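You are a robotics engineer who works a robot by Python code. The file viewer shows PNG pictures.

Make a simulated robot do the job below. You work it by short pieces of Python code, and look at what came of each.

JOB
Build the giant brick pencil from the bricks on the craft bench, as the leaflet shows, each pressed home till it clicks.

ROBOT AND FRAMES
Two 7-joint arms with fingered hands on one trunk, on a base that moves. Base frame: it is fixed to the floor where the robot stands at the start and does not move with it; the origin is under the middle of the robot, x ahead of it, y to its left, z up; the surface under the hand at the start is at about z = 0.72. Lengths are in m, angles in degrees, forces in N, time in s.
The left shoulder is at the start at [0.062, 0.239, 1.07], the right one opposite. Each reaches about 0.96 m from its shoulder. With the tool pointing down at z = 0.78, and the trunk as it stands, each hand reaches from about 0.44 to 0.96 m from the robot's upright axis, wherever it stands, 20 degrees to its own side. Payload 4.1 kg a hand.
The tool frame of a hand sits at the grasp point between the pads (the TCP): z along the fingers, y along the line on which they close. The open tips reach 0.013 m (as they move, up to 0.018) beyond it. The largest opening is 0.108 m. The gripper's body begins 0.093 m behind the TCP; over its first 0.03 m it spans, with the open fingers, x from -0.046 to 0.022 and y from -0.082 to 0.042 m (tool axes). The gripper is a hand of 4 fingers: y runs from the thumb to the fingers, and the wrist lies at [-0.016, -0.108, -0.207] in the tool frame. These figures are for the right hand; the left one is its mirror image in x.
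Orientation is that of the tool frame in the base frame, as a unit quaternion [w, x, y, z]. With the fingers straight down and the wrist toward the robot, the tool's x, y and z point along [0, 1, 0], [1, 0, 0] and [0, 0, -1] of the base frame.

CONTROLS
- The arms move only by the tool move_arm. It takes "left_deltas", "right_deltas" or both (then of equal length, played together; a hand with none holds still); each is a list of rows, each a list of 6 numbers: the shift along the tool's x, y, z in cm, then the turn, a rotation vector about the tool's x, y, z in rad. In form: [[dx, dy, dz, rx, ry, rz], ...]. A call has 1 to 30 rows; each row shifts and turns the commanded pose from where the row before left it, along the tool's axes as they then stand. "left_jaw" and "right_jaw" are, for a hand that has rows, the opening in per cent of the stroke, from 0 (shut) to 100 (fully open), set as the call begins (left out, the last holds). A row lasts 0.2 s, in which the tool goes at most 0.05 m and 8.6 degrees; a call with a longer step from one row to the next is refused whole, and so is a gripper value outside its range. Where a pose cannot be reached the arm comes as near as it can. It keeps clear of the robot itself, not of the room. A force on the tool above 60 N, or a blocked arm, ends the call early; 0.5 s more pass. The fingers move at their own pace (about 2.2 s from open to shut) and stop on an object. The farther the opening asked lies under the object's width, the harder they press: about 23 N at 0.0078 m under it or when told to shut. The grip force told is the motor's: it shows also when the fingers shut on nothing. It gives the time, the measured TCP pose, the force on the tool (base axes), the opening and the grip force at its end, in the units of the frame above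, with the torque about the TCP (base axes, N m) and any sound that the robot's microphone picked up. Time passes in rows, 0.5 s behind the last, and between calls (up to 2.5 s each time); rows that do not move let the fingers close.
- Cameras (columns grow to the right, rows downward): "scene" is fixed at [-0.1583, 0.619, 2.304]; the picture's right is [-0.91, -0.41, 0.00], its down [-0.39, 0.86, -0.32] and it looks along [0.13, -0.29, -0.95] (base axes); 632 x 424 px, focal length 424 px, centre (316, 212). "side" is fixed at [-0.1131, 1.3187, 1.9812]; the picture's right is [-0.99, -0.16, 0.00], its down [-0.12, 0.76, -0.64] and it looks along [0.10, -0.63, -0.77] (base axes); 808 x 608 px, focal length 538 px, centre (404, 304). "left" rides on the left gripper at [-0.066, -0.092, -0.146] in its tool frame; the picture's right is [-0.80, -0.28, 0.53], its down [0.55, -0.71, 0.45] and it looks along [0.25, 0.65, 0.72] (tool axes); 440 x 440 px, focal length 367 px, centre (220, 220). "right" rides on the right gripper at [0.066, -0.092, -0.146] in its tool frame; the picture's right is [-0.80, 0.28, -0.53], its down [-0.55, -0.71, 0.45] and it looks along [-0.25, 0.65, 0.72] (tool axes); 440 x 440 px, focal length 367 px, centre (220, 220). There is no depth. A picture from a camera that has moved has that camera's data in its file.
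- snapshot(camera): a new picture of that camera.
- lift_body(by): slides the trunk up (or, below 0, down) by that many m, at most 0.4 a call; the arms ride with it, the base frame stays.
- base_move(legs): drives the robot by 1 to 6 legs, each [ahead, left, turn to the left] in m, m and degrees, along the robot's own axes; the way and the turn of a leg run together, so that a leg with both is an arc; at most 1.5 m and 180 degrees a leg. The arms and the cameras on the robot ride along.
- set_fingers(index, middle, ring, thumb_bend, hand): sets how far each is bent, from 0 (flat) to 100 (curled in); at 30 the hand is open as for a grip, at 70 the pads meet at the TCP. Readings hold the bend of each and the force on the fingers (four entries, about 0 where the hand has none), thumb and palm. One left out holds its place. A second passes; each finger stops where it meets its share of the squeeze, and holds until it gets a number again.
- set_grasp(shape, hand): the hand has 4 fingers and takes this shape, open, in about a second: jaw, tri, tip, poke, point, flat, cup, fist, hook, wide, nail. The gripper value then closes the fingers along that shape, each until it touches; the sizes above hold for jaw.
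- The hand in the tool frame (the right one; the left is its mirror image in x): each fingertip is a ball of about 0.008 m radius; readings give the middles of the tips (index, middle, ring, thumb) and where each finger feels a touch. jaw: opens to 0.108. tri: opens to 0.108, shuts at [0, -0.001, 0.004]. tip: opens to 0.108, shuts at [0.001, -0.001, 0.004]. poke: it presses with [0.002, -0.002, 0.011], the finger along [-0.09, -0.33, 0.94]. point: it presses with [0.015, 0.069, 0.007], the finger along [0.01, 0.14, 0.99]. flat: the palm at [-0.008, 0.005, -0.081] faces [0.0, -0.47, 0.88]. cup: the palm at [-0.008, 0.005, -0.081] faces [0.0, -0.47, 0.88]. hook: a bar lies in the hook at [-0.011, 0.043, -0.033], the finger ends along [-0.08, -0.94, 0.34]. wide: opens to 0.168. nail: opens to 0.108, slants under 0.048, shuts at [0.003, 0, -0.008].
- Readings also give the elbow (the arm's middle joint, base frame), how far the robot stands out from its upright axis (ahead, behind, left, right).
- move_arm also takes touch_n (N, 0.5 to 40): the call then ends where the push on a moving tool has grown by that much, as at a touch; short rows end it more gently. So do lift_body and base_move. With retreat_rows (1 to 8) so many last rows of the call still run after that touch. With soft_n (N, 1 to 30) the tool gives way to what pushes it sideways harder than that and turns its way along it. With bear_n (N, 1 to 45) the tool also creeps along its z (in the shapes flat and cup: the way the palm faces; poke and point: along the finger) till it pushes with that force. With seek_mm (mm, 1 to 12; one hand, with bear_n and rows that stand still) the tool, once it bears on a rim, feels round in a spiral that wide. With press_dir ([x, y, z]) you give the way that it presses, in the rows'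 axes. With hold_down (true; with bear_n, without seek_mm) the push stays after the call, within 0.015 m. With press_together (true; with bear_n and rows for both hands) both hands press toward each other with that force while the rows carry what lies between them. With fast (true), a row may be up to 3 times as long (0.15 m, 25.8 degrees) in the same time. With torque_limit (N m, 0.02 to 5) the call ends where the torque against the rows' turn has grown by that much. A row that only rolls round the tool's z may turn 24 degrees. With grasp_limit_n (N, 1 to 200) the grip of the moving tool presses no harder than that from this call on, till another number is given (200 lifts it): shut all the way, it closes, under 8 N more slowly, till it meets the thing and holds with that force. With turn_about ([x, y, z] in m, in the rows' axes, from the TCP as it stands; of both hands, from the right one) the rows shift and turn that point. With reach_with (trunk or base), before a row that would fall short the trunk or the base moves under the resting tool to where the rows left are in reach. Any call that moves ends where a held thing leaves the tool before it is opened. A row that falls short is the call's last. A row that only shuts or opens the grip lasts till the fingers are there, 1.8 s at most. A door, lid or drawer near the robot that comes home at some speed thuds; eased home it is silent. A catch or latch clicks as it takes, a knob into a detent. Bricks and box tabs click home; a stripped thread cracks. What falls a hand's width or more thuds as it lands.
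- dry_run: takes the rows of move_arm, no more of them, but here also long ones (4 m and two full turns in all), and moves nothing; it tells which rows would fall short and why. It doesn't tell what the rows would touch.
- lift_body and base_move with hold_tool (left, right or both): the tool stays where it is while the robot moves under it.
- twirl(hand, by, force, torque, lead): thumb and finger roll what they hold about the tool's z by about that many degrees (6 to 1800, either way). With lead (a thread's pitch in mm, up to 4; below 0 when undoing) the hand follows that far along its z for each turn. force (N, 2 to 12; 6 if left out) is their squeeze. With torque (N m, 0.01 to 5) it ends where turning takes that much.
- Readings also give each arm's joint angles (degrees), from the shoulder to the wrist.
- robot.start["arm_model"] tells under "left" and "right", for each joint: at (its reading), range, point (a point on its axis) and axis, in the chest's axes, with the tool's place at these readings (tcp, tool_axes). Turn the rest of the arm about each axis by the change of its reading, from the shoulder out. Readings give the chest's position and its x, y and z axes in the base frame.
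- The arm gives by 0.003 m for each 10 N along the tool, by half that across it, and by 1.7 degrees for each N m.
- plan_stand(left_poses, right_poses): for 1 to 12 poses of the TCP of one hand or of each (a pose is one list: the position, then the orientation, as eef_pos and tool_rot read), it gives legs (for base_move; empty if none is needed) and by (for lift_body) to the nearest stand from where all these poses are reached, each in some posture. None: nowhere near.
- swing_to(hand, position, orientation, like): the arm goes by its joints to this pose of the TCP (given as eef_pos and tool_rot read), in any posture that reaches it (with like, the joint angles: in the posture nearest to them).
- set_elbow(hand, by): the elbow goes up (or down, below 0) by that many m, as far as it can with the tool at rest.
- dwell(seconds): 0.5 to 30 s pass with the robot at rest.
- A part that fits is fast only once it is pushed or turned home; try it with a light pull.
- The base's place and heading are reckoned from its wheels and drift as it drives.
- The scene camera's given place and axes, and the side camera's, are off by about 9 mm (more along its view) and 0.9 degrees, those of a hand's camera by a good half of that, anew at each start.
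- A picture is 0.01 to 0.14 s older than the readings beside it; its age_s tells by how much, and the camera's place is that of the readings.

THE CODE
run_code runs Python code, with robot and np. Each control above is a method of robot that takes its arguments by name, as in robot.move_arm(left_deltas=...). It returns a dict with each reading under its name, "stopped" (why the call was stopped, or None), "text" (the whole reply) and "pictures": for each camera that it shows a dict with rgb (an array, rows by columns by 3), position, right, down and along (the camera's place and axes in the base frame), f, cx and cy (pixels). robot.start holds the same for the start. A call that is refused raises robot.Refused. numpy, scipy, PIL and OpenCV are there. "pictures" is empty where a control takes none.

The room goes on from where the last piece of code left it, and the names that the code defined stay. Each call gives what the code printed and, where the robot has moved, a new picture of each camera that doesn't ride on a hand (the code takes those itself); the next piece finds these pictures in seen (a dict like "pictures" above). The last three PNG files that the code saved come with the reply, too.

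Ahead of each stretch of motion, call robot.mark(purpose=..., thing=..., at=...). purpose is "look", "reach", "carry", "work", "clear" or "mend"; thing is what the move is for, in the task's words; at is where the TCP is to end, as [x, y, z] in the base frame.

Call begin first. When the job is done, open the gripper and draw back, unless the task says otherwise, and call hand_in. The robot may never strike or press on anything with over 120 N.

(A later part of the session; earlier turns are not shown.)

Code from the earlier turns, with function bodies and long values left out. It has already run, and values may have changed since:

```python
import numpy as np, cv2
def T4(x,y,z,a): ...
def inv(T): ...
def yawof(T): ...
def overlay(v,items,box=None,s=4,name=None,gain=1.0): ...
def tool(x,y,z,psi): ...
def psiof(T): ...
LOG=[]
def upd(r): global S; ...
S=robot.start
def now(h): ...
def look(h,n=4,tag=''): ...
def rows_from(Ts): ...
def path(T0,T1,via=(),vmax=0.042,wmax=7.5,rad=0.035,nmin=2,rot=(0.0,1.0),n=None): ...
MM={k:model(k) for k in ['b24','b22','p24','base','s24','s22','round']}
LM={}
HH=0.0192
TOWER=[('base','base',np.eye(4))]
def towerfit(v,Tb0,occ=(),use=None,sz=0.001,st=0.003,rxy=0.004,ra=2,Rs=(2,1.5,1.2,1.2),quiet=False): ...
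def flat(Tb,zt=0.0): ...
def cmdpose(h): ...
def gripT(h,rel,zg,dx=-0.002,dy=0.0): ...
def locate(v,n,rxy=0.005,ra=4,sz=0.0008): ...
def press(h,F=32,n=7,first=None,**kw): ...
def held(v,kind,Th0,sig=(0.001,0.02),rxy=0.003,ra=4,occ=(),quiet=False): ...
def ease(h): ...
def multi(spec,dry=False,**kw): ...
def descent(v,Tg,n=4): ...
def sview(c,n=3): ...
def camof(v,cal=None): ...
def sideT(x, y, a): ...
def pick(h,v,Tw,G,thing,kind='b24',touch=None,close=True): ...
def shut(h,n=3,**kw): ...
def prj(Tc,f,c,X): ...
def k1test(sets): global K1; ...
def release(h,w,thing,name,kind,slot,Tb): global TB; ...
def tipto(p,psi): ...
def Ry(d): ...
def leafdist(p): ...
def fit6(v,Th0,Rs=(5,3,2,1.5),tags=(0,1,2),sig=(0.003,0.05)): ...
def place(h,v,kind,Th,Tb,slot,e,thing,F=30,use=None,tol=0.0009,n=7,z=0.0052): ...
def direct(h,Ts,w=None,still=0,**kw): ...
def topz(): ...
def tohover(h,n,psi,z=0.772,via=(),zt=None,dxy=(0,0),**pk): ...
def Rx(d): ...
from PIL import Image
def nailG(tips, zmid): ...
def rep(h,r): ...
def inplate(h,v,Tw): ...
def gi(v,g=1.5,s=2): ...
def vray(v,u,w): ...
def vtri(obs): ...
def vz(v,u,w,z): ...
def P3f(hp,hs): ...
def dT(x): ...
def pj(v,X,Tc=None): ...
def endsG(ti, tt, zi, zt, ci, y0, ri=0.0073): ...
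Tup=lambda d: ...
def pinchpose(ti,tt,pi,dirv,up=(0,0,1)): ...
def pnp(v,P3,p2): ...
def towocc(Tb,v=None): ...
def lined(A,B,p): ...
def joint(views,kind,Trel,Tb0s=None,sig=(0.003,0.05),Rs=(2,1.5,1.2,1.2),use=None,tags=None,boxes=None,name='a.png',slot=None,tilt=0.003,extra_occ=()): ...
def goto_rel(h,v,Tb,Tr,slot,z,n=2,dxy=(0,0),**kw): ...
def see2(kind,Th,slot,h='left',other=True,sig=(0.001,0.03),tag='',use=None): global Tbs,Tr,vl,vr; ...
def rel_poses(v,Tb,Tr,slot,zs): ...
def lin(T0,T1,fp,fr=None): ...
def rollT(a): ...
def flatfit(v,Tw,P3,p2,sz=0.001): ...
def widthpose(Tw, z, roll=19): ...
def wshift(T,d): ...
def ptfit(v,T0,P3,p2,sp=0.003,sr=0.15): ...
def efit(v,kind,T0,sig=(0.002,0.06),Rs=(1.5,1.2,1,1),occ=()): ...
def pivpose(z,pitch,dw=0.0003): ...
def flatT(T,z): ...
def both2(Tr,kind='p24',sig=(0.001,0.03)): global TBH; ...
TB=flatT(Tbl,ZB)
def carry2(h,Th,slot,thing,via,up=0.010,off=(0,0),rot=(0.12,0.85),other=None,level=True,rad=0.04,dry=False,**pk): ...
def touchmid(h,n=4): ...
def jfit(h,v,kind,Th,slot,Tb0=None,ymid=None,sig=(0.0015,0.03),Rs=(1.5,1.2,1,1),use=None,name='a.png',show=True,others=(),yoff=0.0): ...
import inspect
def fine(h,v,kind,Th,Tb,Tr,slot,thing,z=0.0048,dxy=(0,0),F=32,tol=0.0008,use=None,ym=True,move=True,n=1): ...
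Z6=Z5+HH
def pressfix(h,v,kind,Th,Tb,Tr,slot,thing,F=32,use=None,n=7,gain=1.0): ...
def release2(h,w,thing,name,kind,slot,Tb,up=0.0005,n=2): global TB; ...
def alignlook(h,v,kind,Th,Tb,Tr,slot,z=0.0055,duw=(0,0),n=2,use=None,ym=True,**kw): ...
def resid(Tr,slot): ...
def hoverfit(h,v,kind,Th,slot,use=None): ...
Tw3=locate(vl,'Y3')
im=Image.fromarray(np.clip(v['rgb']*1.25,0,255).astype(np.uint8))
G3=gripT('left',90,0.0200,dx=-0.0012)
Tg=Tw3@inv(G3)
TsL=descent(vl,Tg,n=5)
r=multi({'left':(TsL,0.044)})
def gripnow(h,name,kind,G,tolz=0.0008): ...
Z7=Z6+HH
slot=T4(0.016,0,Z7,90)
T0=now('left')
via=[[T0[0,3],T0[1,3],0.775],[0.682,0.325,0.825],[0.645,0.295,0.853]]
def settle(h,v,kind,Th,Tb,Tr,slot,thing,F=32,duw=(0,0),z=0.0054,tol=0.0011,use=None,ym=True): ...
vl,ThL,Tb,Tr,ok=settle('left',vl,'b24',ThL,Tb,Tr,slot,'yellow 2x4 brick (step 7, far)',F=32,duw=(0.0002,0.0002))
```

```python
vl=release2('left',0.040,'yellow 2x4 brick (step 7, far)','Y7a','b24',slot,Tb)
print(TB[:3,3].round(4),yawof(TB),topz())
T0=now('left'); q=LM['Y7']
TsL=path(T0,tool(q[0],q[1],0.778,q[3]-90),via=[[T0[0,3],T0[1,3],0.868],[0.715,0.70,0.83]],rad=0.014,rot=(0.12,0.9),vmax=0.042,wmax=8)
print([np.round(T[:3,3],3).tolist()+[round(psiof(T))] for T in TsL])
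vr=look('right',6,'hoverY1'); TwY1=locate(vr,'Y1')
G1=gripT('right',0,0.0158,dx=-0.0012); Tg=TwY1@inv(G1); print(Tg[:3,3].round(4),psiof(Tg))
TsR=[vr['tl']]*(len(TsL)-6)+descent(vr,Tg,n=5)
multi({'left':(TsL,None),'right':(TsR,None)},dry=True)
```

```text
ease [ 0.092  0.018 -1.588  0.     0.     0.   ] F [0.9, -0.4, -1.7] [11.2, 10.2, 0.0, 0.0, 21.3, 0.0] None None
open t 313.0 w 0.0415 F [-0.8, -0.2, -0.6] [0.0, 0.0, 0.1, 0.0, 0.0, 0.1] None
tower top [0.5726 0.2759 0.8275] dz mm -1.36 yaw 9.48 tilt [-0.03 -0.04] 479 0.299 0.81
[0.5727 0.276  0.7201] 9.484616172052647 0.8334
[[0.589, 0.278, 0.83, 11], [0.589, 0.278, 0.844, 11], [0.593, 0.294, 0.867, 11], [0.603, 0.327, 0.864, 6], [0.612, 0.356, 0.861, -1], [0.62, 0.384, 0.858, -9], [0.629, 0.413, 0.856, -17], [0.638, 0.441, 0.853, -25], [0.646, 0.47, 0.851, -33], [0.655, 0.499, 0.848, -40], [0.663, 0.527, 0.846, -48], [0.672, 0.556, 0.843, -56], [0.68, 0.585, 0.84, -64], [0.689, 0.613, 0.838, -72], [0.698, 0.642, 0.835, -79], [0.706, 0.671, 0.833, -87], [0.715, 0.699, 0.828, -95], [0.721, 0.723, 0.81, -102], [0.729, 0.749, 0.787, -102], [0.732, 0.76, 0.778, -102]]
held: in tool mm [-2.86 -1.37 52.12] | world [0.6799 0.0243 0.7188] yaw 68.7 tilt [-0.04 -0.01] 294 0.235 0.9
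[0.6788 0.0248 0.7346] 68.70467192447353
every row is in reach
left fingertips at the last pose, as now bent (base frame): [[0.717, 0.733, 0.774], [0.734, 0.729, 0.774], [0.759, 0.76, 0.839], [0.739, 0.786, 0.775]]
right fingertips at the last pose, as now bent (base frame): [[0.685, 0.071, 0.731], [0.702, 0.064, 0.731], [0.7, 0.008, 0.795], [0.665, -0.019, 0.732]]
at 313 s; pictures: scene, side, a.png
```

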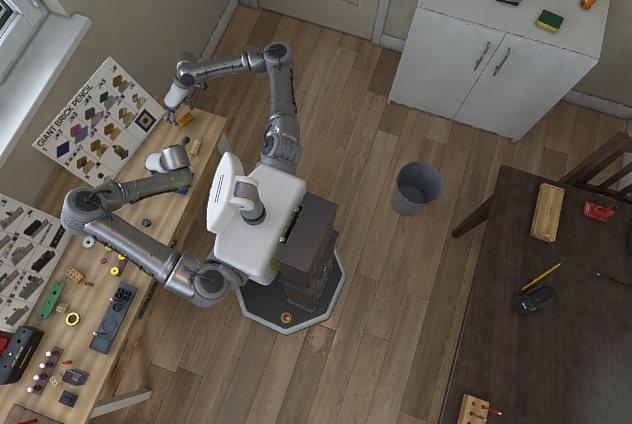

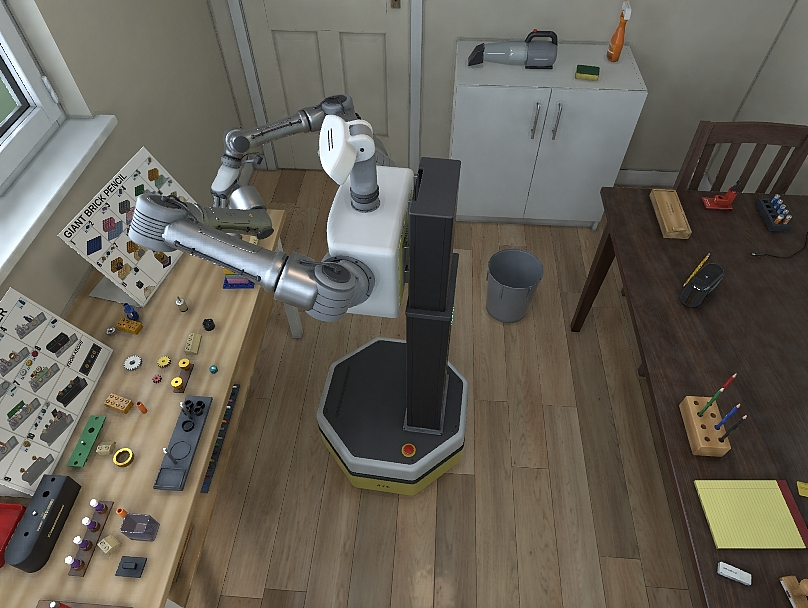

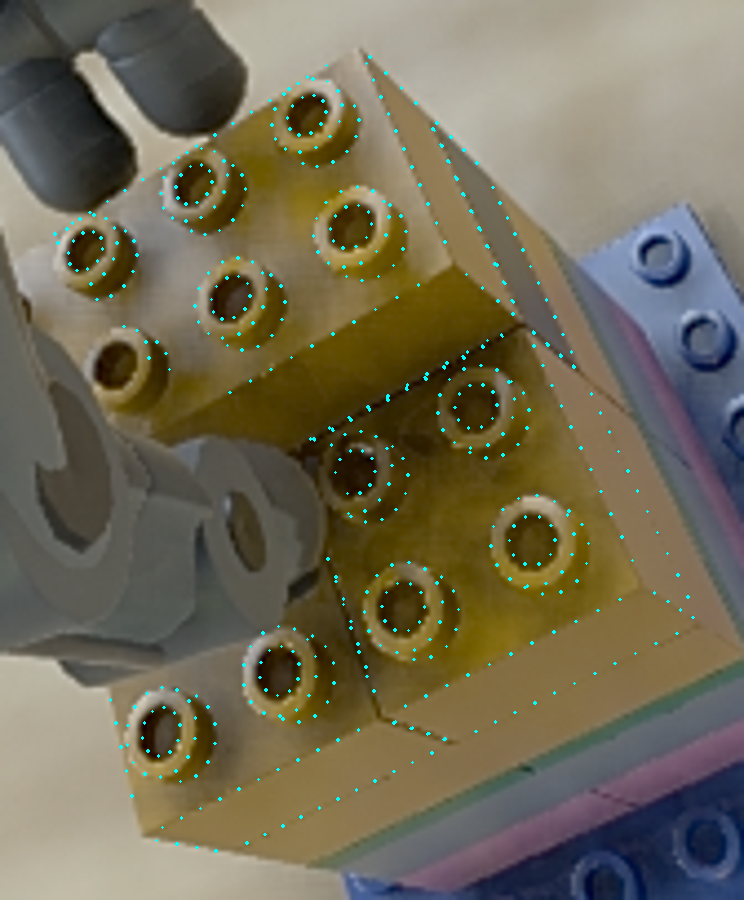

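```python
robot.mark(purpose='reach',thing='yellow 2x4 bricks (steps 7 and 8)',at=[float(x) for x in Tg[:3,3]])
r=multi({'left':(TsL,None),'right':(TsR,None)})
vl=look('left',8,'hoverY7'); Tw7=locate(vl,'Y7')
overlay(vl,[(camof(vl),Tw7,MM['b24'])],box=(0,0,440,440),s=2,name='b.png',gain=1.4)
if r and not r['stopped']: vr,ThR=gripnow('right','Y1','b24',gripT('right',0,0.0148,dx=-0.0012))
```

```text
left rows 19 t 318.3 pos [0.7325 0.7584 0.7775] err mm [ 0.9 -1.3 -0.5] psi -101.64 tilt [-0.21  0.34] F [0.8, -0.1, 0.1] w 0.0416 q [  84.   61. -124.   53.  -12.   75.   57.]
right rows 19 t 318.3 pos [0.6793 0.0239 0.7358] err mm [ 0.5 -0.9  1.2] psi 68.39 tilt [ 0.2  -0.03] F [-0.6, -0.2, 0.1] w 0.0743 q [ 42.  72. -48. 103. 102. -54. -40.]
stop None heard None
held: in tool mm [ 1.08 -1.02 58.98] | world [0.7335 0.7596 0.7185] yaw -11.52 tilt [-0.01  0.02] 231 0.311 0.79
held: in tool mm [-1.47  0.02 15.81] | world [0.6807 0.0233 0.72  ] yaw 68.69 tilt [-0.07 -0.04] 262 0.326 0.84
tips in plate [[44.6, 11.0, 11.7], [44.3, -7.9, 11.4], [-46.6, -4.0, 12.9]]
left over (tool mm) [-0.3  0.   1. ]
t 320.6 None F [0.7, 0.1, -1.0] w 0.0545 grip 23.4 
 tips [[0.0096, 0.0363, 0.0043], [-0.0096, 0.0366, 0.0038], [-0.0269, -0.0044, -0.0713], [-0.0038, -0.0365, 0.0043]] 
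 ff [11.5, 11.0, 0.0, 0.0, 22.5, 0.0] touch [[0.0089, 0.0321, 0.0046], [-0.0094, 0.0317, 0.0043], None, [-0.0034, -0.0314, 0.0031]] heard None pos [0.6772, 0.0248, 0.7323]
held: in tool mm [-1.85  0.61 14.68] | world [0.6804 0.0256 0.7203] yaw 68.84 tilt [-0.57 -0.19] 236 0.257 0.87
tips in plate [[35.8, 11.2, 10.2], [36.0, -8.0, 10.5], [-37.0, -1.8, 10.7]]
touch in plate [[31.6, 10.5, 9.9], [31.1, -7.8, 10.1], [-31.9, -1.5, 11.8]]
at 321 s; pictures: scene, side, b.png, a.png
```

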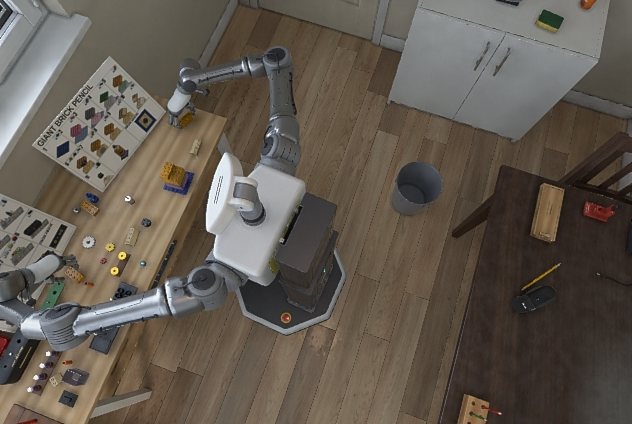

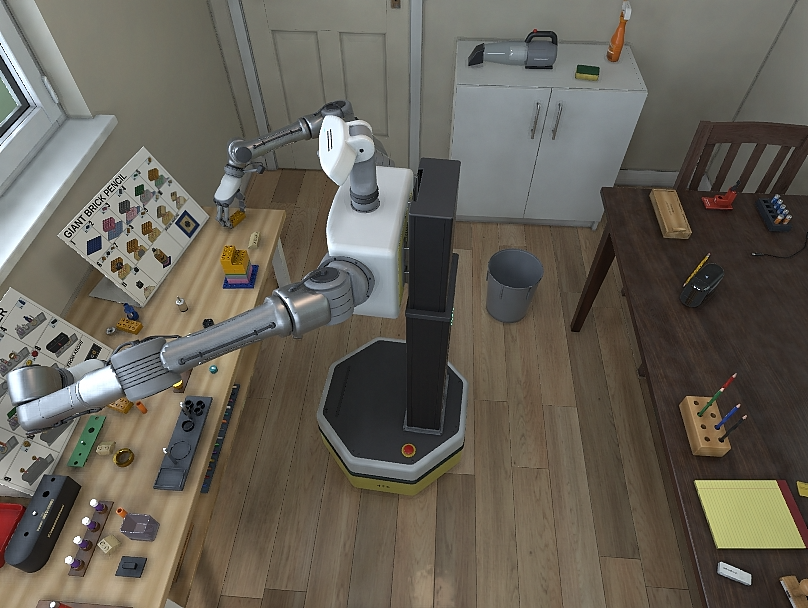

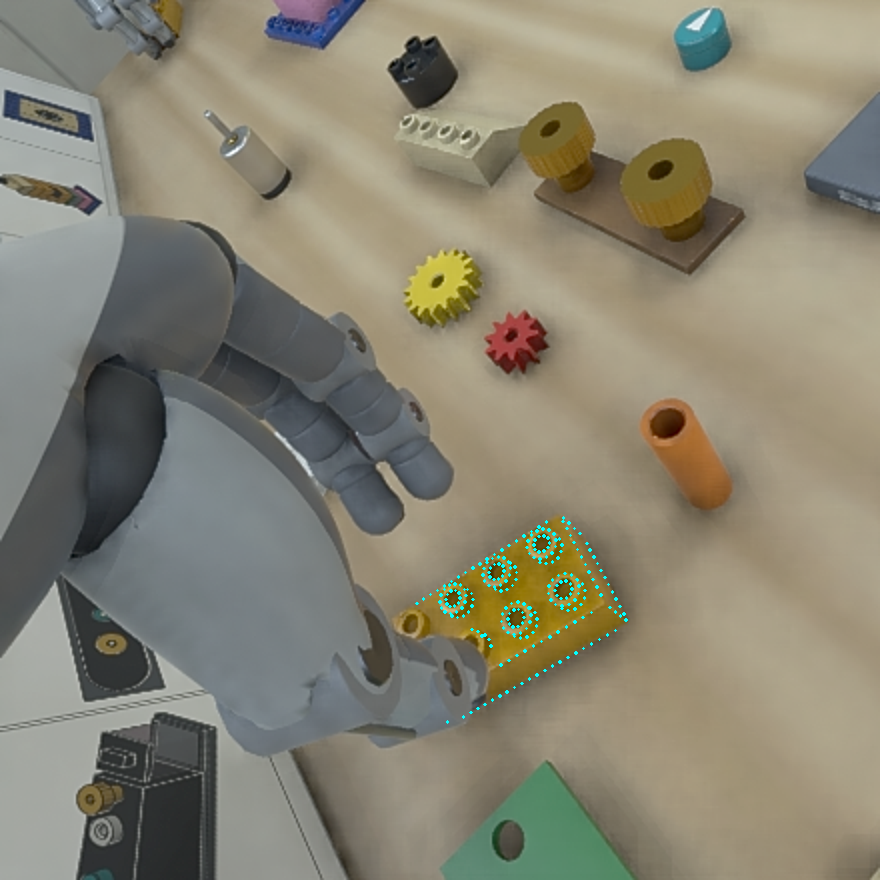

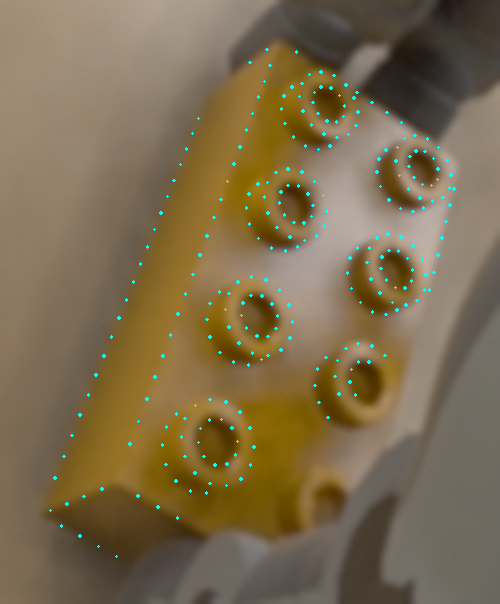

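```python
slot=T4(-0.016,0,Z7,90)
T0=now('right')
via=[[T0[0,3],T0[1,3],0.772],[0.63,0.085,0.80],[0.572,0.17,0.848]]
vr=carry2('right',ThR,slot,'yellow 2x4 brick (step 7, near)',via,up=0.010,off=(-0.003,0),rad=0.03,vmax=0.03,rot=(0.15,0.7))
ThR,Tb,Tr=hoverfit('right',vr,'b24',ThR,slot)
```

```text
[[0.678, 0.026, 0.735, 69], [0.678, 0.026, 0.745, 69], [0.673, 0.032, 0.769, 69], [0.658, 0.051, 0.784, 71], [0.64, 0.073, 0.794, 76], [0.624, 0.094, 0.805, 81], [0.609, 0.116, 0.818, 86], [0.594, 0.138, 0.83, 90], [0.579, 0.161, 0.842, 95], [0.569, 0.188, 0.848, 99], [0.563, 0.217, 0.849, 99], [0.557, 0.246, 0.85, 99], [0.553, 0.269, 0.844, 99], [0.552, 0.272, 0.834, 99]]
right rows 13 t 323.7 pos [0.5533 0.2734 0.8332] err mm [ 1.   1.3 -1.2] psi 98.94 tilt [-0.42 -0.87] F [-0.2, 0.1, 0.7] w 0.0543 q [ 58.  59. -52. 130.  96. -65. -21.]
stop None heard None
ff [10.8, 11.3, 0.1, 0.0, 22.0, 0.0]
held: in tool mm [-1.65  0.52 14.54] | world [0.5547 0.274  0.8186] yaw 99.59 tilt [0.12 0.19] 236 0.25 0.87
tower top [0.5739 0.2747 0.8293] dz mm 0.37 yaw 9.09 tilt [0.05 0.06] 634 0.357 0.78
brick vs its place: mm [2.28 3.08 8.55] deg [0.09 0.12 0.5 ]
in tool [-1.7  0.6 14.6] | tower [0.574  0.2748 0.7198] 9.08 | du,dw,dz [-3.28  2.21  9.19] deg [-0.09  0.14  0.54] 926 0.319 0.81
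in tool [-1.7  0.5 14.6] | tower [0.5741 0.2749 0.7195] 9.08 | du,dw,dz [-3.36  2.14  9.54] deg [-0.13  0.17  0.53] 932 0.321 0.81
t 323.7 None F [-0.2, 0.1, 0.7] w 0.0543 grip 23.2 
 tips [[0.0097, 0.0367, 0.004], [-0.0096, 0.0366, 0.0038], [-0.0269, -0.0044, -0.0713], [-0.0038, -0.0365, 0.0043]] 
 ff [10.8, 11.3, 0.1, 0.0, 22.0, 0.0] touch [[0.0098, 0.032, 0.0032], [-0.0093, 0.0329, 0.0043], None, [-0.0033, -0.0312, 0.0023]] heard None pos [0.5518, 0.2728, 0.8327]
at 324 s; pictures: scene, side, a.png
```

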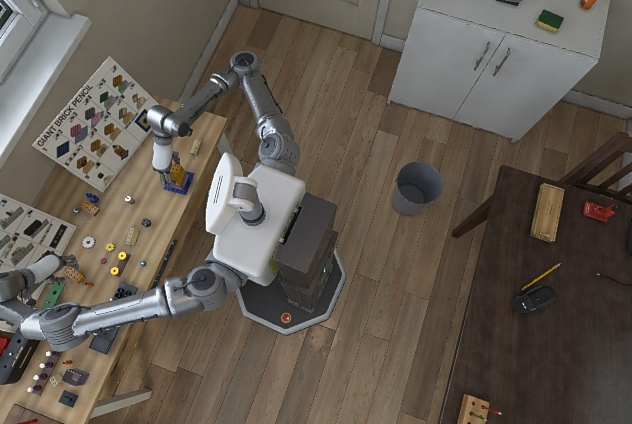

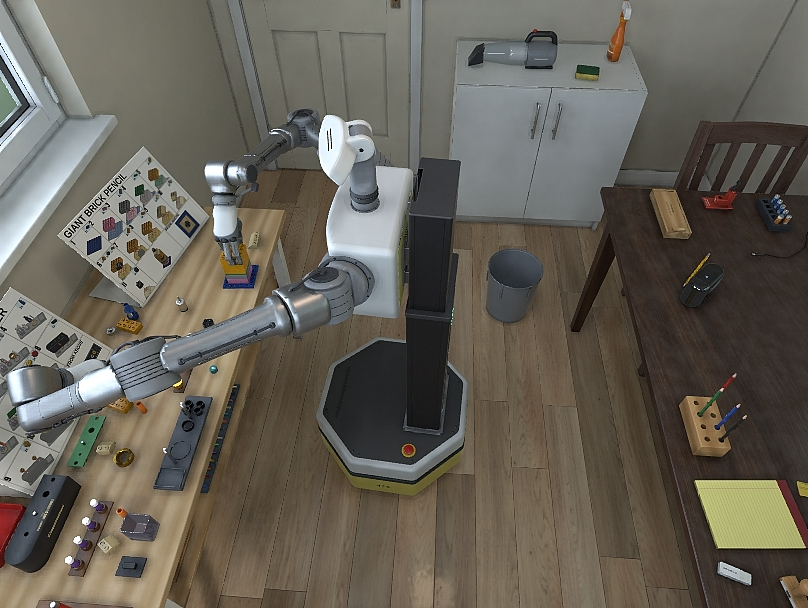

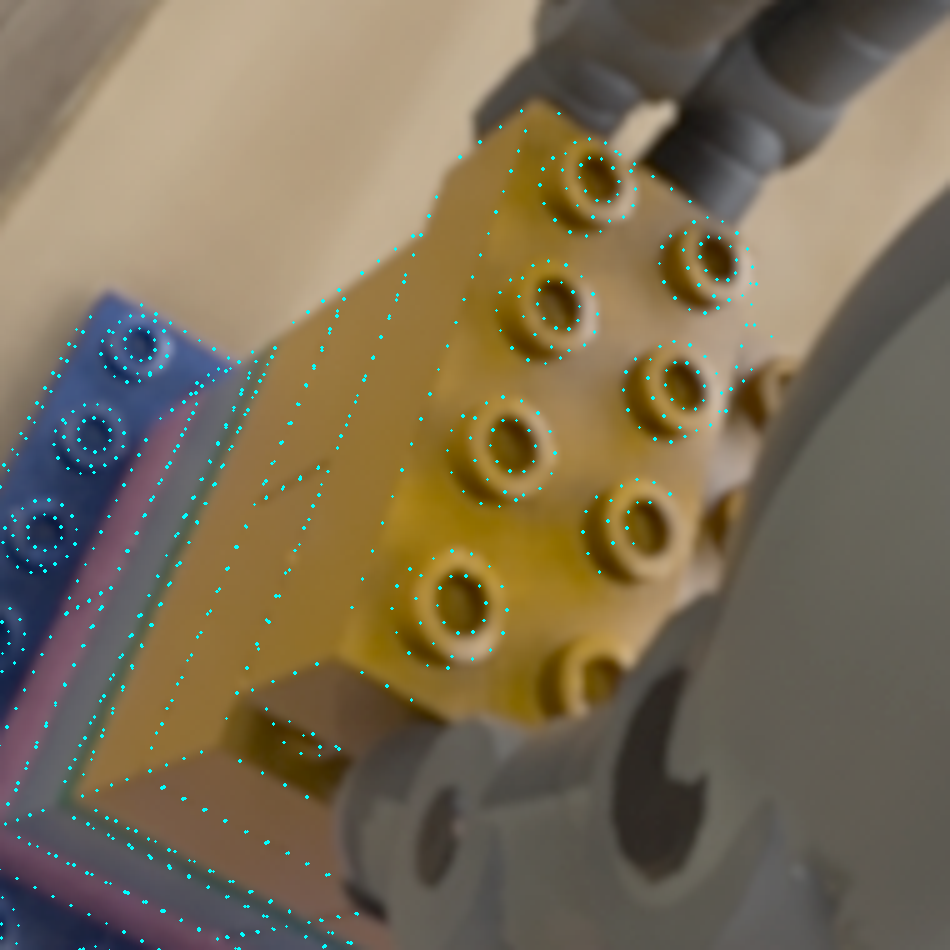

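```python
vr,ThR,Tb,Tr,ok=settle('right',vr,'b24',ThR,Tb,Tr,slot,'yellow 2x4 brick (step 7, near)',F=32,duw=(0.0,0.0005),z=0.0057,tol=0.0009); print(ok); rep('right',S)
```

```text
right rows 2 t 324.6 pos [0.5562 0.272  0.8306] psi 99.02 F [-0.4, 0.0, -0.4] w 0.0543 stop None heard None
in tool [-1.8  0.8 14.8] | tower [0.5748 0.2749 0.7204] 9.17 | du,dw,dz [-1.17  0.64  5.74] deg [0.1  0.09 0.59] 970 0.331 0.81
F [-0.4, 0.0, -0.4] ff [10.8, 11.3, 0.0, 0.0, 22.1, 0.0]
right rows 1 t 325.3 pos [0.5565 0.2711 0.8292] psi 97.96 F [-0.6, 0.8, -0.1] w 0.0543 stop None heard None
in tool [-1.6  0.8 14.9] | tower [0.5741 0.2753 0.7194] 8.95 | du,dw,dz [-0.48 -0.77  5.25] deg [ 0.15  0.47 -0.22] 976 0.291 0.84
F [-0.6, 0.8, -0.1] ff [10.9, 11.3, 0.1, 0.0, 22.0, 0.0]
press t 327.2 HEARD None F [1.5, -1.0, 10.6] M [0.05, 0.0, 0.02] ff [11.3, 10.1, 0.0, 0.1, 21.9, 0.0] touch [[0.0094, 0.0307, 0.0036], [-0.0087, 0.0324, 0.0021], None, [-0.003, -0.0323, 0.0019]] None
in tool [-1.8  0.5 12.4] | tower [0.5733 0.2745 0.7193] 9.43 | du,dw,dz [ 0.82  0.95 -6.26] deg [0.44 0.22 0.13] 758 0.338 0.79
False
t 327.2 None F [1.5, -1.0, 10.6] w 0.0541 grip 22.7 
 tips [[0.0086, 0.035, 0.004], [-0.0096, 0.0351, 0.003], [-0.0269, -0.0044, -0.0713], [-0.0041, -0.0365, 0.0017]] 
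 ff [11.3, 10.1, 0.0, 0.1, 21.9, 0.0] touch [[0.0094, 0.0307, 0.0036], [-0.0087, 0.0324, 0.0021], None, [-0.003, -0.0323, 0.0019]] heard None pos [0.5561, 0.2711, 0.8138]
at 327 s; pictures: scene, side, a.png, b.png
```

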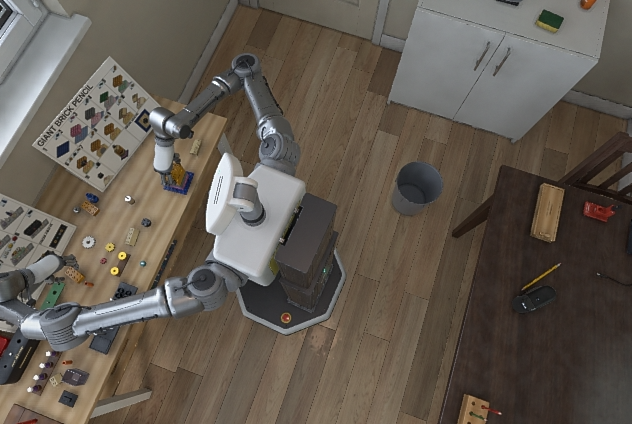

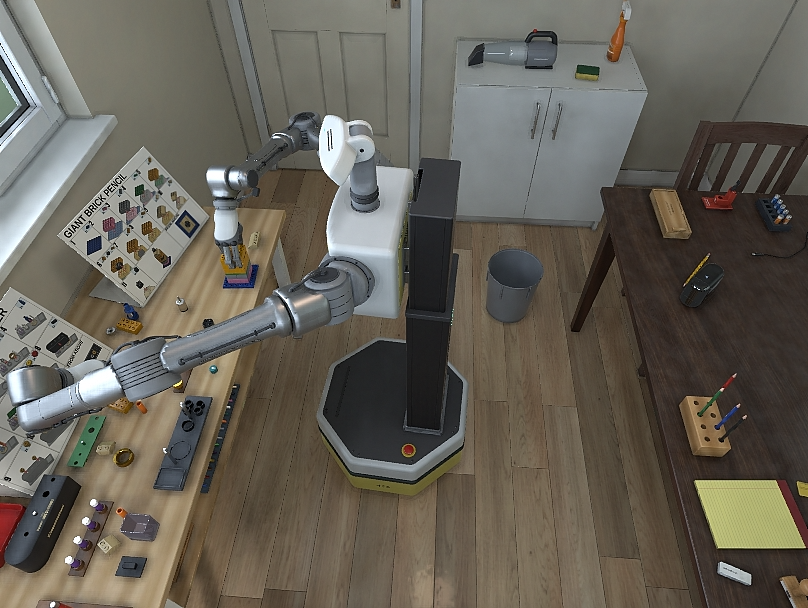

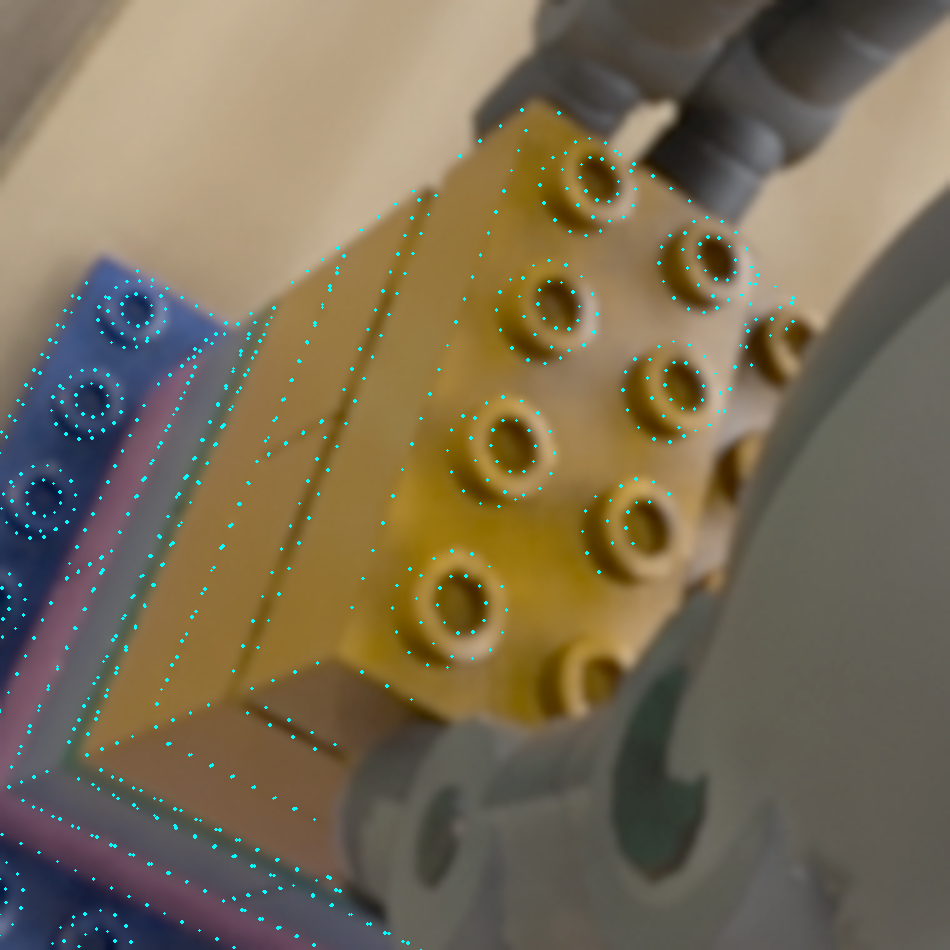

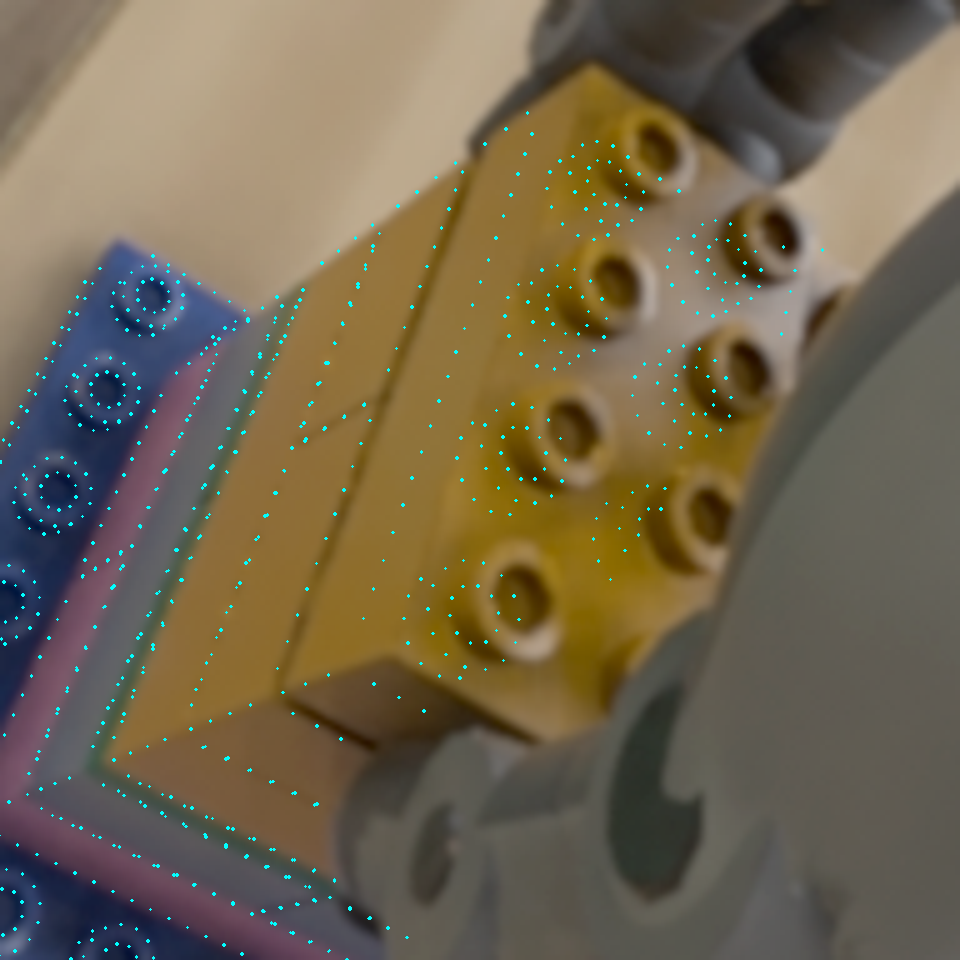

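```python
vr=look('right',8,'slid7b')
Tb=towerfit(vr,Tb,[(MM['b24'],Tb@T4(0,0,0.003,0)@slot)],rxy=0.002,ra=1)[0]
for z in (0.002,0.003,0.004):
    Th=inv(vr['tl'])@Tb@T4(0,0,z,0)@slot
    Th,Tb2,Tr=jfit('right',vr,'b24',Th,slot,Tb0=Tb,ymid=touchmid('right'),Rs=(2,1.5,1.2,1),name='a.png')
ThR=Th
inplate('right',vr,Tb2@Tr); rep('right',S); print(r['text'] if False else '')
print([ (q['time_s'],q['right_ft_force']) for q in LOG[-20:]])
```

```text
tower top [0.573  0.2743 0.8288] dz mm 0.69 yaw 9.49 tilt [0.02 0.01] 639 0.345 0.79
in tool [-1.4  1.   4.2] | tower [0.5733 0.2745 0.7192] 9.42 | du,dw,dz [0.44 1.47 1.99] deg [2.32 1.22 0.41] 909 0.321 0.8
in tool [-1.4  1.   4.2] | tower [0.5733 0.2745 0.7192] 9.42 | du,dw,dz [0.43 1.46 2.01] deg [2.33 1.22 0.42] 909 0.318 0.8
in tool [-1.4  1.   4.2] | tower [0.5733 0.2745 0.7192] 9.42 | du,dw,dz [0.42 1.46 2.03] deg [2.34 1.21 0.42] 909 0.321 0.8
tips in plate [[34.3, 9.0, -1.7], [33.9, -9.2, -0.3], [-37.4, -1.6, 4.3]]
touch in plate [[30.0, 9.9, -1.1], [31.3, -8.2, 0.7], [-33.2, -0.6, 3.9]]
t 327.2 None F [1.5, -1.0, 10.6] w 0.0541 grip 22.7 
 tips [[0.0086, 0.035, 0.004], [-0.0096, 0.0351, 0.003], [-0.0269, -0.0044, -0.0713], [-0.0041, -0.0365, 0.0017]] 
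 ff [11.3, 10.1, 0.0, 0.1, 21.9, 0.0] touch [[0.0094, 0.0307, 0.0036], [-0.0087, 0.0324, 0.0021], None, [-0.003, -0.0323, 0.0019]] heard None pos [0.5561, 0.2711, 0.8138]

[(293.9, [-0.4, 0.0, -0.5]), (294.8, [0.2, 0.9, -0.8]), (295.5, [-0.4, -1.0, -0.1]), (297.4, [0.7, 0.7, -0.1]), (298.3, [-0.8, -0.1, 0.5]), (299.8, [0.4, 0.6, 0.1]), (302.0, [-1.1, 0.6, -0.3]), (303.5, [0.2, -0.2, 0.3]), (305.4, [0.4, 0.1, -0.6]), (307.9, [0.4, -0.7, 0.2]), (308.8, [0.4, -0.1, 0.1]), (310.7, [0.1, -0.1, 0.4]), (311.6, [0.8, 0.7, -0.3]), (313.0, [-0.7, -0.3, -0.3]), (318.3, [-0.6, -0.2, 0.1]), (320.6, [0.7, 0.1, -1.0]), (323.7, [-0.2, 0.1, 0.7]), (324.6, [-0.4, 0.0, -0.4]), (325.3, [-0.6, 0.8, -0.1]), (327.2, [1.5, -1.0, 10.6])]
at 327 s; pictures: a.png
```

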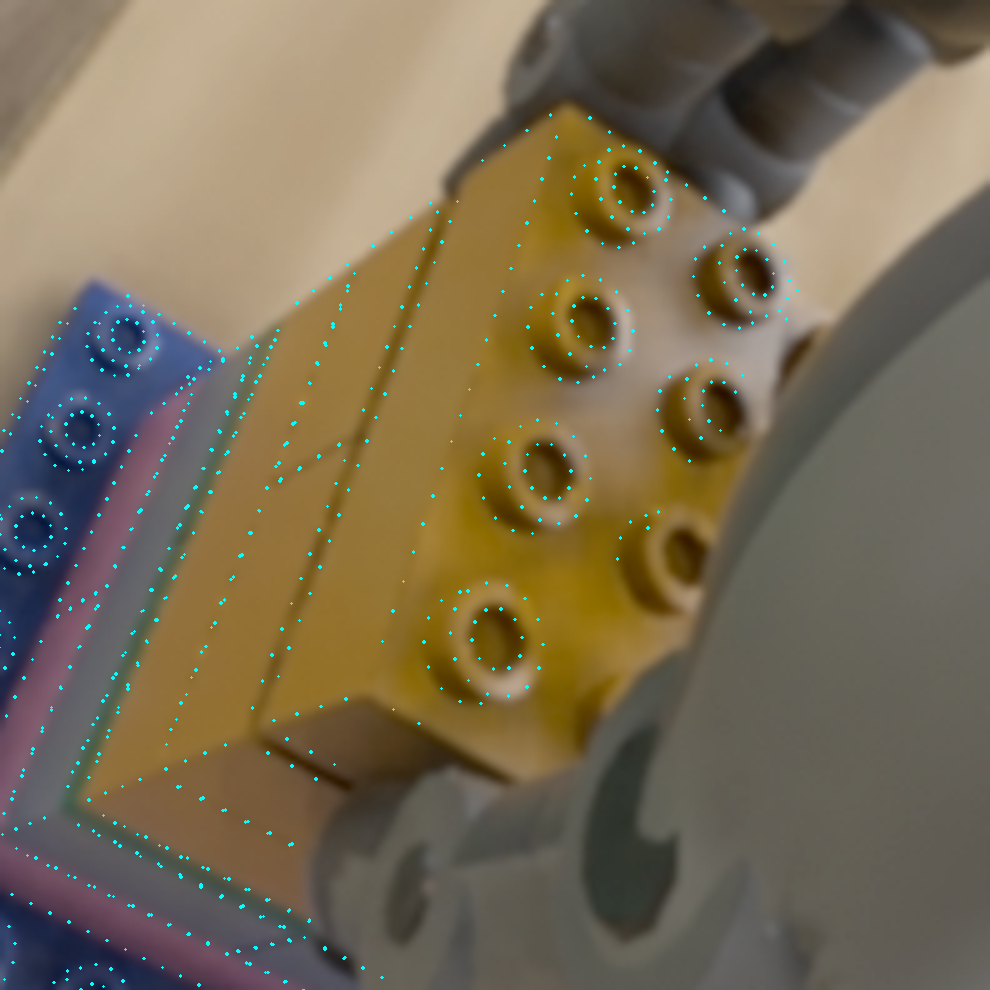

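```python
Tb=Tb2
Tc_=Tb@slot@T4(0,0,0.003+0.0234+0.0185,0)@inv(gripT('right',0,0.0,dx=0.0))
robot.mark(purpose='mend',thing='yellow 2x4 brick (step 7, near)',at=[float(x) for x in Tc_[:3,3]])
T0=cmdpose('right'); T1=now('right')
Ts=[T0,T1,T1,T1]+path(T1,Tc_,n=4)[1:]
print([np.round(T[:3,3],4).tolist() for T in Ts])
r=direct('right',Ts,w=0.076)
vr=look('right',8,'above7b')
Tb=towerfit(vr,Tb,[(MM['b24'],Tb@T4(0,0,0.003,0)@slot)],rxy=0.003,ra=1)[0]
Th=inv(vr['tl'])@Tb@T4(0,0,0.003,0)@slot
Th,Tb,Tr=jfit('right',vr,'b24',Th,slot,Tb0=Tb,Rs=(2,1.5,1.2,1),name='a.png')
```

```text
[[0.5561, 0.2725, 0.8101], [0.5564, 0.2723, 0.815], [0.5564, 0.2723, 0.815], [0.5564, 0.2723, 0.815], [0.5565, 0.2722, 0.8207], [0.5569, 0.2721, 0.8344], [0.5572, 0.272, 0.8481], [0.5574, 0.2719, 0.8537]]
right rows 7 t 329.0 pos [0.5593 0.2698 0.8545] psi 99.08 F [-0.7, -0.5, 0.2] w 0.0768 stop None heard None
tower top [0.574  0.2739 0.8284] dz mm 0.31 yaw 9.29 tilt [-0.02 -0.04] 760 0.362 0.79
in tool [ 0.2  2.  42.2] | tower [0.5742 0.2741 0.7193] 9.24 | du,dw,dz [0.41 0.29 3.43] deg [ 1.83  0.25 -0.18] 1130 0.303 0.82
at 329 s; pictures: scene, side, a.png
```

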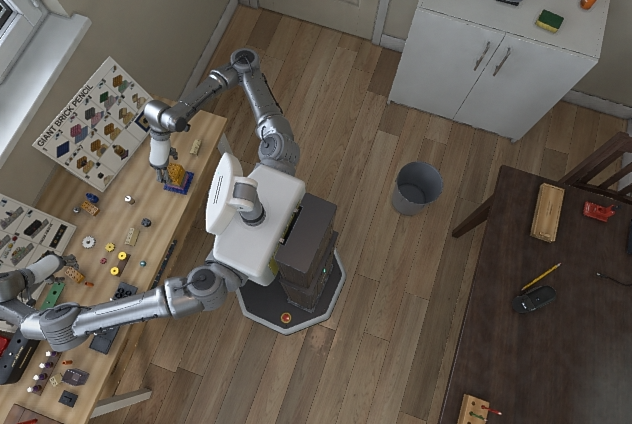

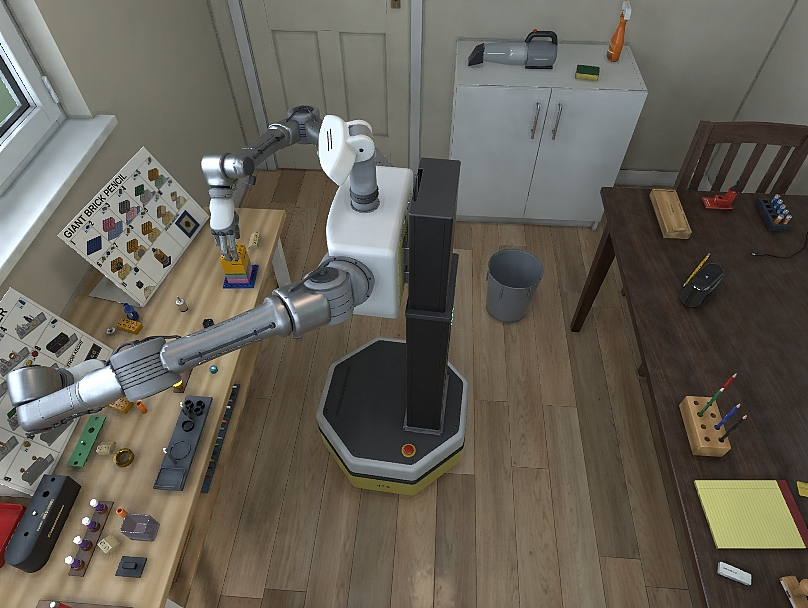

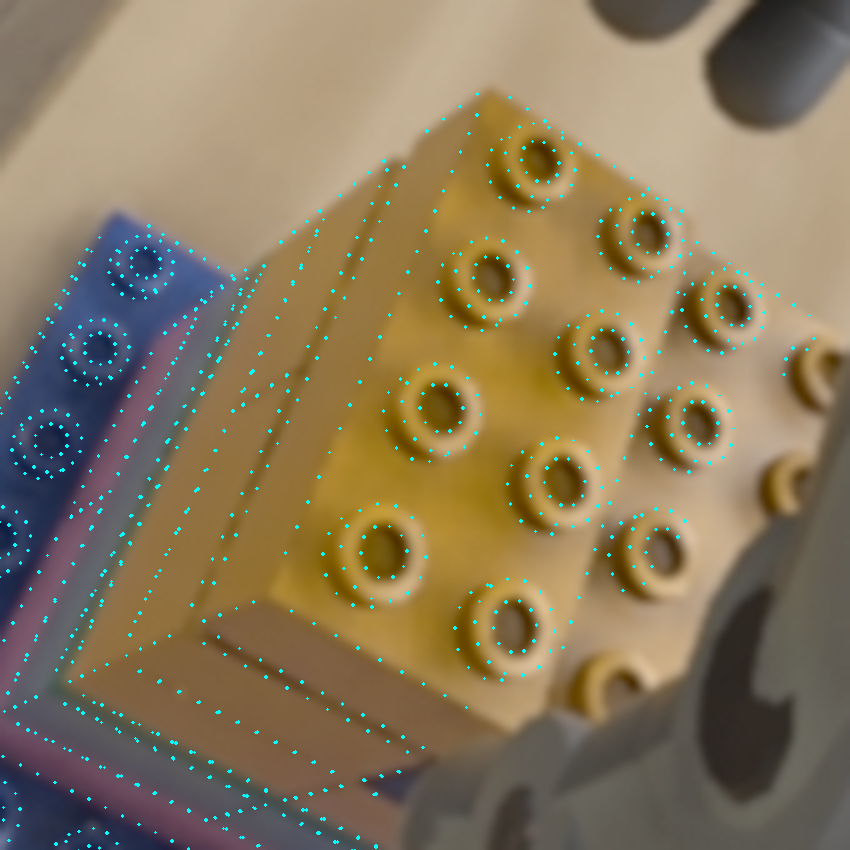

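```python
robot.mark(purpose='work',thing='yellow 2x4 brick (step 7, near)',at=[0.558,0.276,0.843])
r=upd(robot.move_arm(right_deltas=[[0,0.3,0,0,0,0]]*2+[[0]*6]*7,right_jaw=0)); rep('right',r)
r=press('right',40,7)
vr=look('right',8,'top7b'); rep('right',S)
Tb=towerfit(vr,Tb,[(MM['b24'],Tb@T4(0,0,0.001,0)@slot)],rxy=0.003,ra=1)[0]
Th=inv(vr['tl'])@Tb@T4(0,0,0.0 if 'click' in str(r.get('heard')) else 0.003,0)@slot
Th,Tb,Tr=jfit('right',vr,'b24',Th,slot,Tb0=Tb,Rs=(2,1.5,1.2,1),name='a.png')
```

```text
t 331.2 None F [0.0, 0.3, 0.0] w 0.0216 grip 0.0 
 tips [[0.0096, 0.0144, 0.0033], [-0.0086, 0.0128, 0.0041], [-0.0269, -0.0075, -0.0595], [-0.001, -0.0231, 0.0031]] 
 ff [0.0, 0.0, 0.0, 0.0, 0.0, 0.1] touch None heard None pos [0.557, 0.2752, 0.854]
press t 333.2 HEARD click F [-5.6, -0.3, 39.8] M [0.01, 0.41, -0.17] ff [49.2, 0.0, 0.0, 0.1, 16.0, 0.1] touch [[0.0089, 0.0039, 0.0115], None, None, [-0.0059, -0.0192, 0.0123]] None
t 333.2 None F [-5.6, -0.3, 39.8] w 0.0002 grip 15.2 
 tips [[0.0092, 0.0032, 0.0037], [-0.0105, -0.004, -0.0002], [-0.0263, -0.0056, -0.0662], [0.0003, -0.0176, 0.0043]] 
 ff [49.2, 0.0, 0.0, 0.1, 16.0, 0.1] touch [[0.0089, 0.0039, 0.0115], None, None, [-0.0059, -0.0192, 0.0123]] heard click pos [0.556, 0.2775, 0.8423]
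tower top [0.5734 0.2737 0.8281] dz mm 0.02 yaw 9.55 tilt [ 0.09 -0.1 ] 733 0.351 0.77
in tool [-1.1 -7.3 34.7] | tower [0.5734 0.2741 0.719 ] 9.57 | du,dw,dz [0.4  0.26 0.02] deg [ 0.14 -1.    0.09] 907 0.329 0.82
at 333 s; pictures: scene, side, a.png
```

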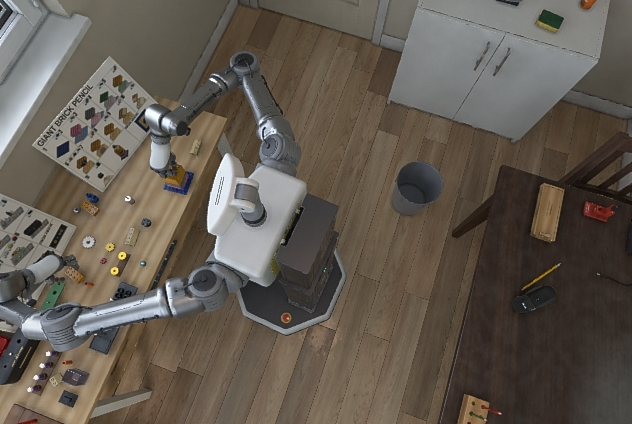

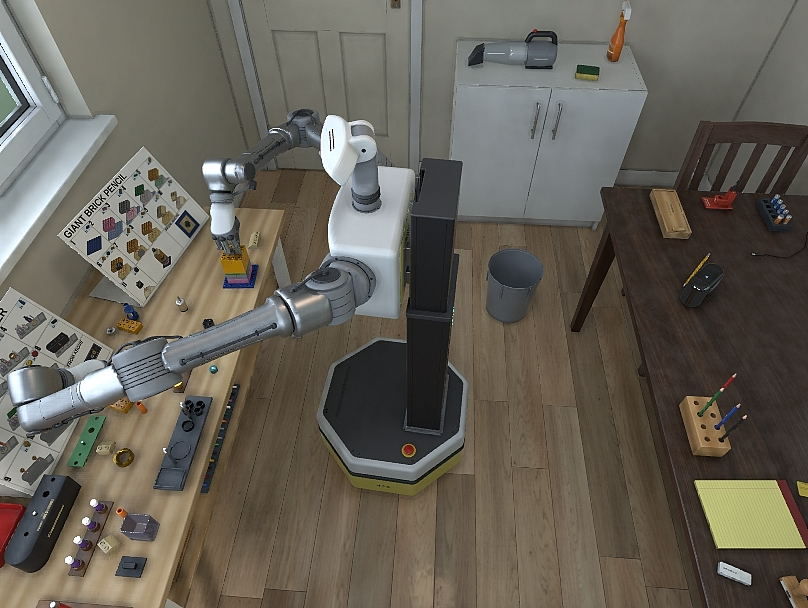

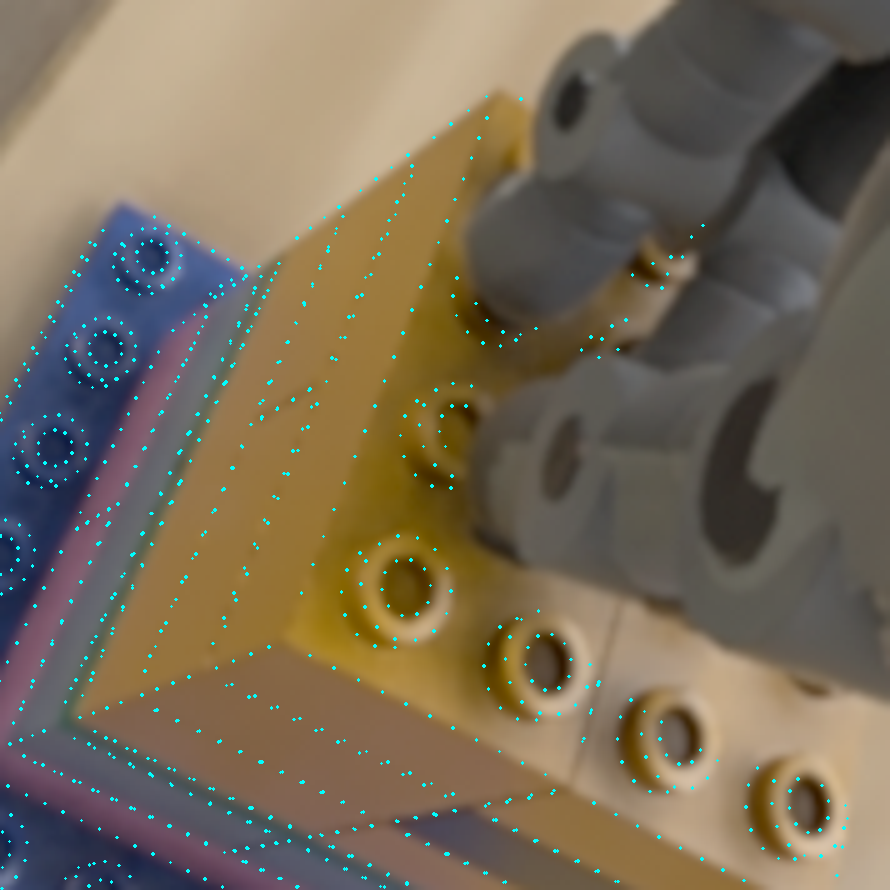

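```python
TOWER.append(('Y7b','b24',slot.copy())); TB=flat(Tb,slot[2,3])
robot.mark(purpose='clear',thing='yellow 2x4 brick (step 7, near)',at=[0.557,0.275,0.86])
T0=cmdpose('right'); T1=T4(0,0,0.006,0)@now('right'); row=np.array(rows_from([T0,T1])[0])
r=upd(robot.move_arm(right_deltas=[(row/2).tolist()]*2)); rep('right',r)
vl=look('left',8,'hoverY7'); Tw7=locate(vl,'Y7')
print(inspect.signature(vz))
for z in (0.7192,0.724,0.73): print(z,vz(vl,(274,381),z))
im=Image.fromarray(np.clip(vl['rgb']*1.3,0,255).astype(np.uint8)); im.crop((180,240,400,440)).resize((880,800),Image.LANCZOS).save('a.png')
```

```text
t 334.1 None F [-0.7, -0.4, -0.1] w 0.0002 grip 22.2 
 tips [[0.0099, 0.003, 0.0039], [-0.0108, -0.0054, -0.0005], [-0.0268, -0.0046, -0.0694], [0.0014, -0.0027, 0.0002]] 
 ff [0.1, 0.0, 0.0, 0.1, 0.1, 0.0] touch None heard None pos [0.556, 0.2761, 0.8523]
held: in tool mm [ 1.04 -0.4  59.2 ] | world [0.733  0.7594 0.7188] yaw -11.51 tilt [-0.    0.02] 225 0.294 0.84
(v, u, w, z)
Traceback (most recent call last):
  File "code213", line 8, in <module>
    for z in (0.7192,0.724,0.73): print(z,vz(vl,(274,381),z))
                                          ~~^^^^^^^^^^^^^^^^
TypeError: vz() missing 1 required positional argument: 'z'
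at 334 s; pictures: scene, side
```

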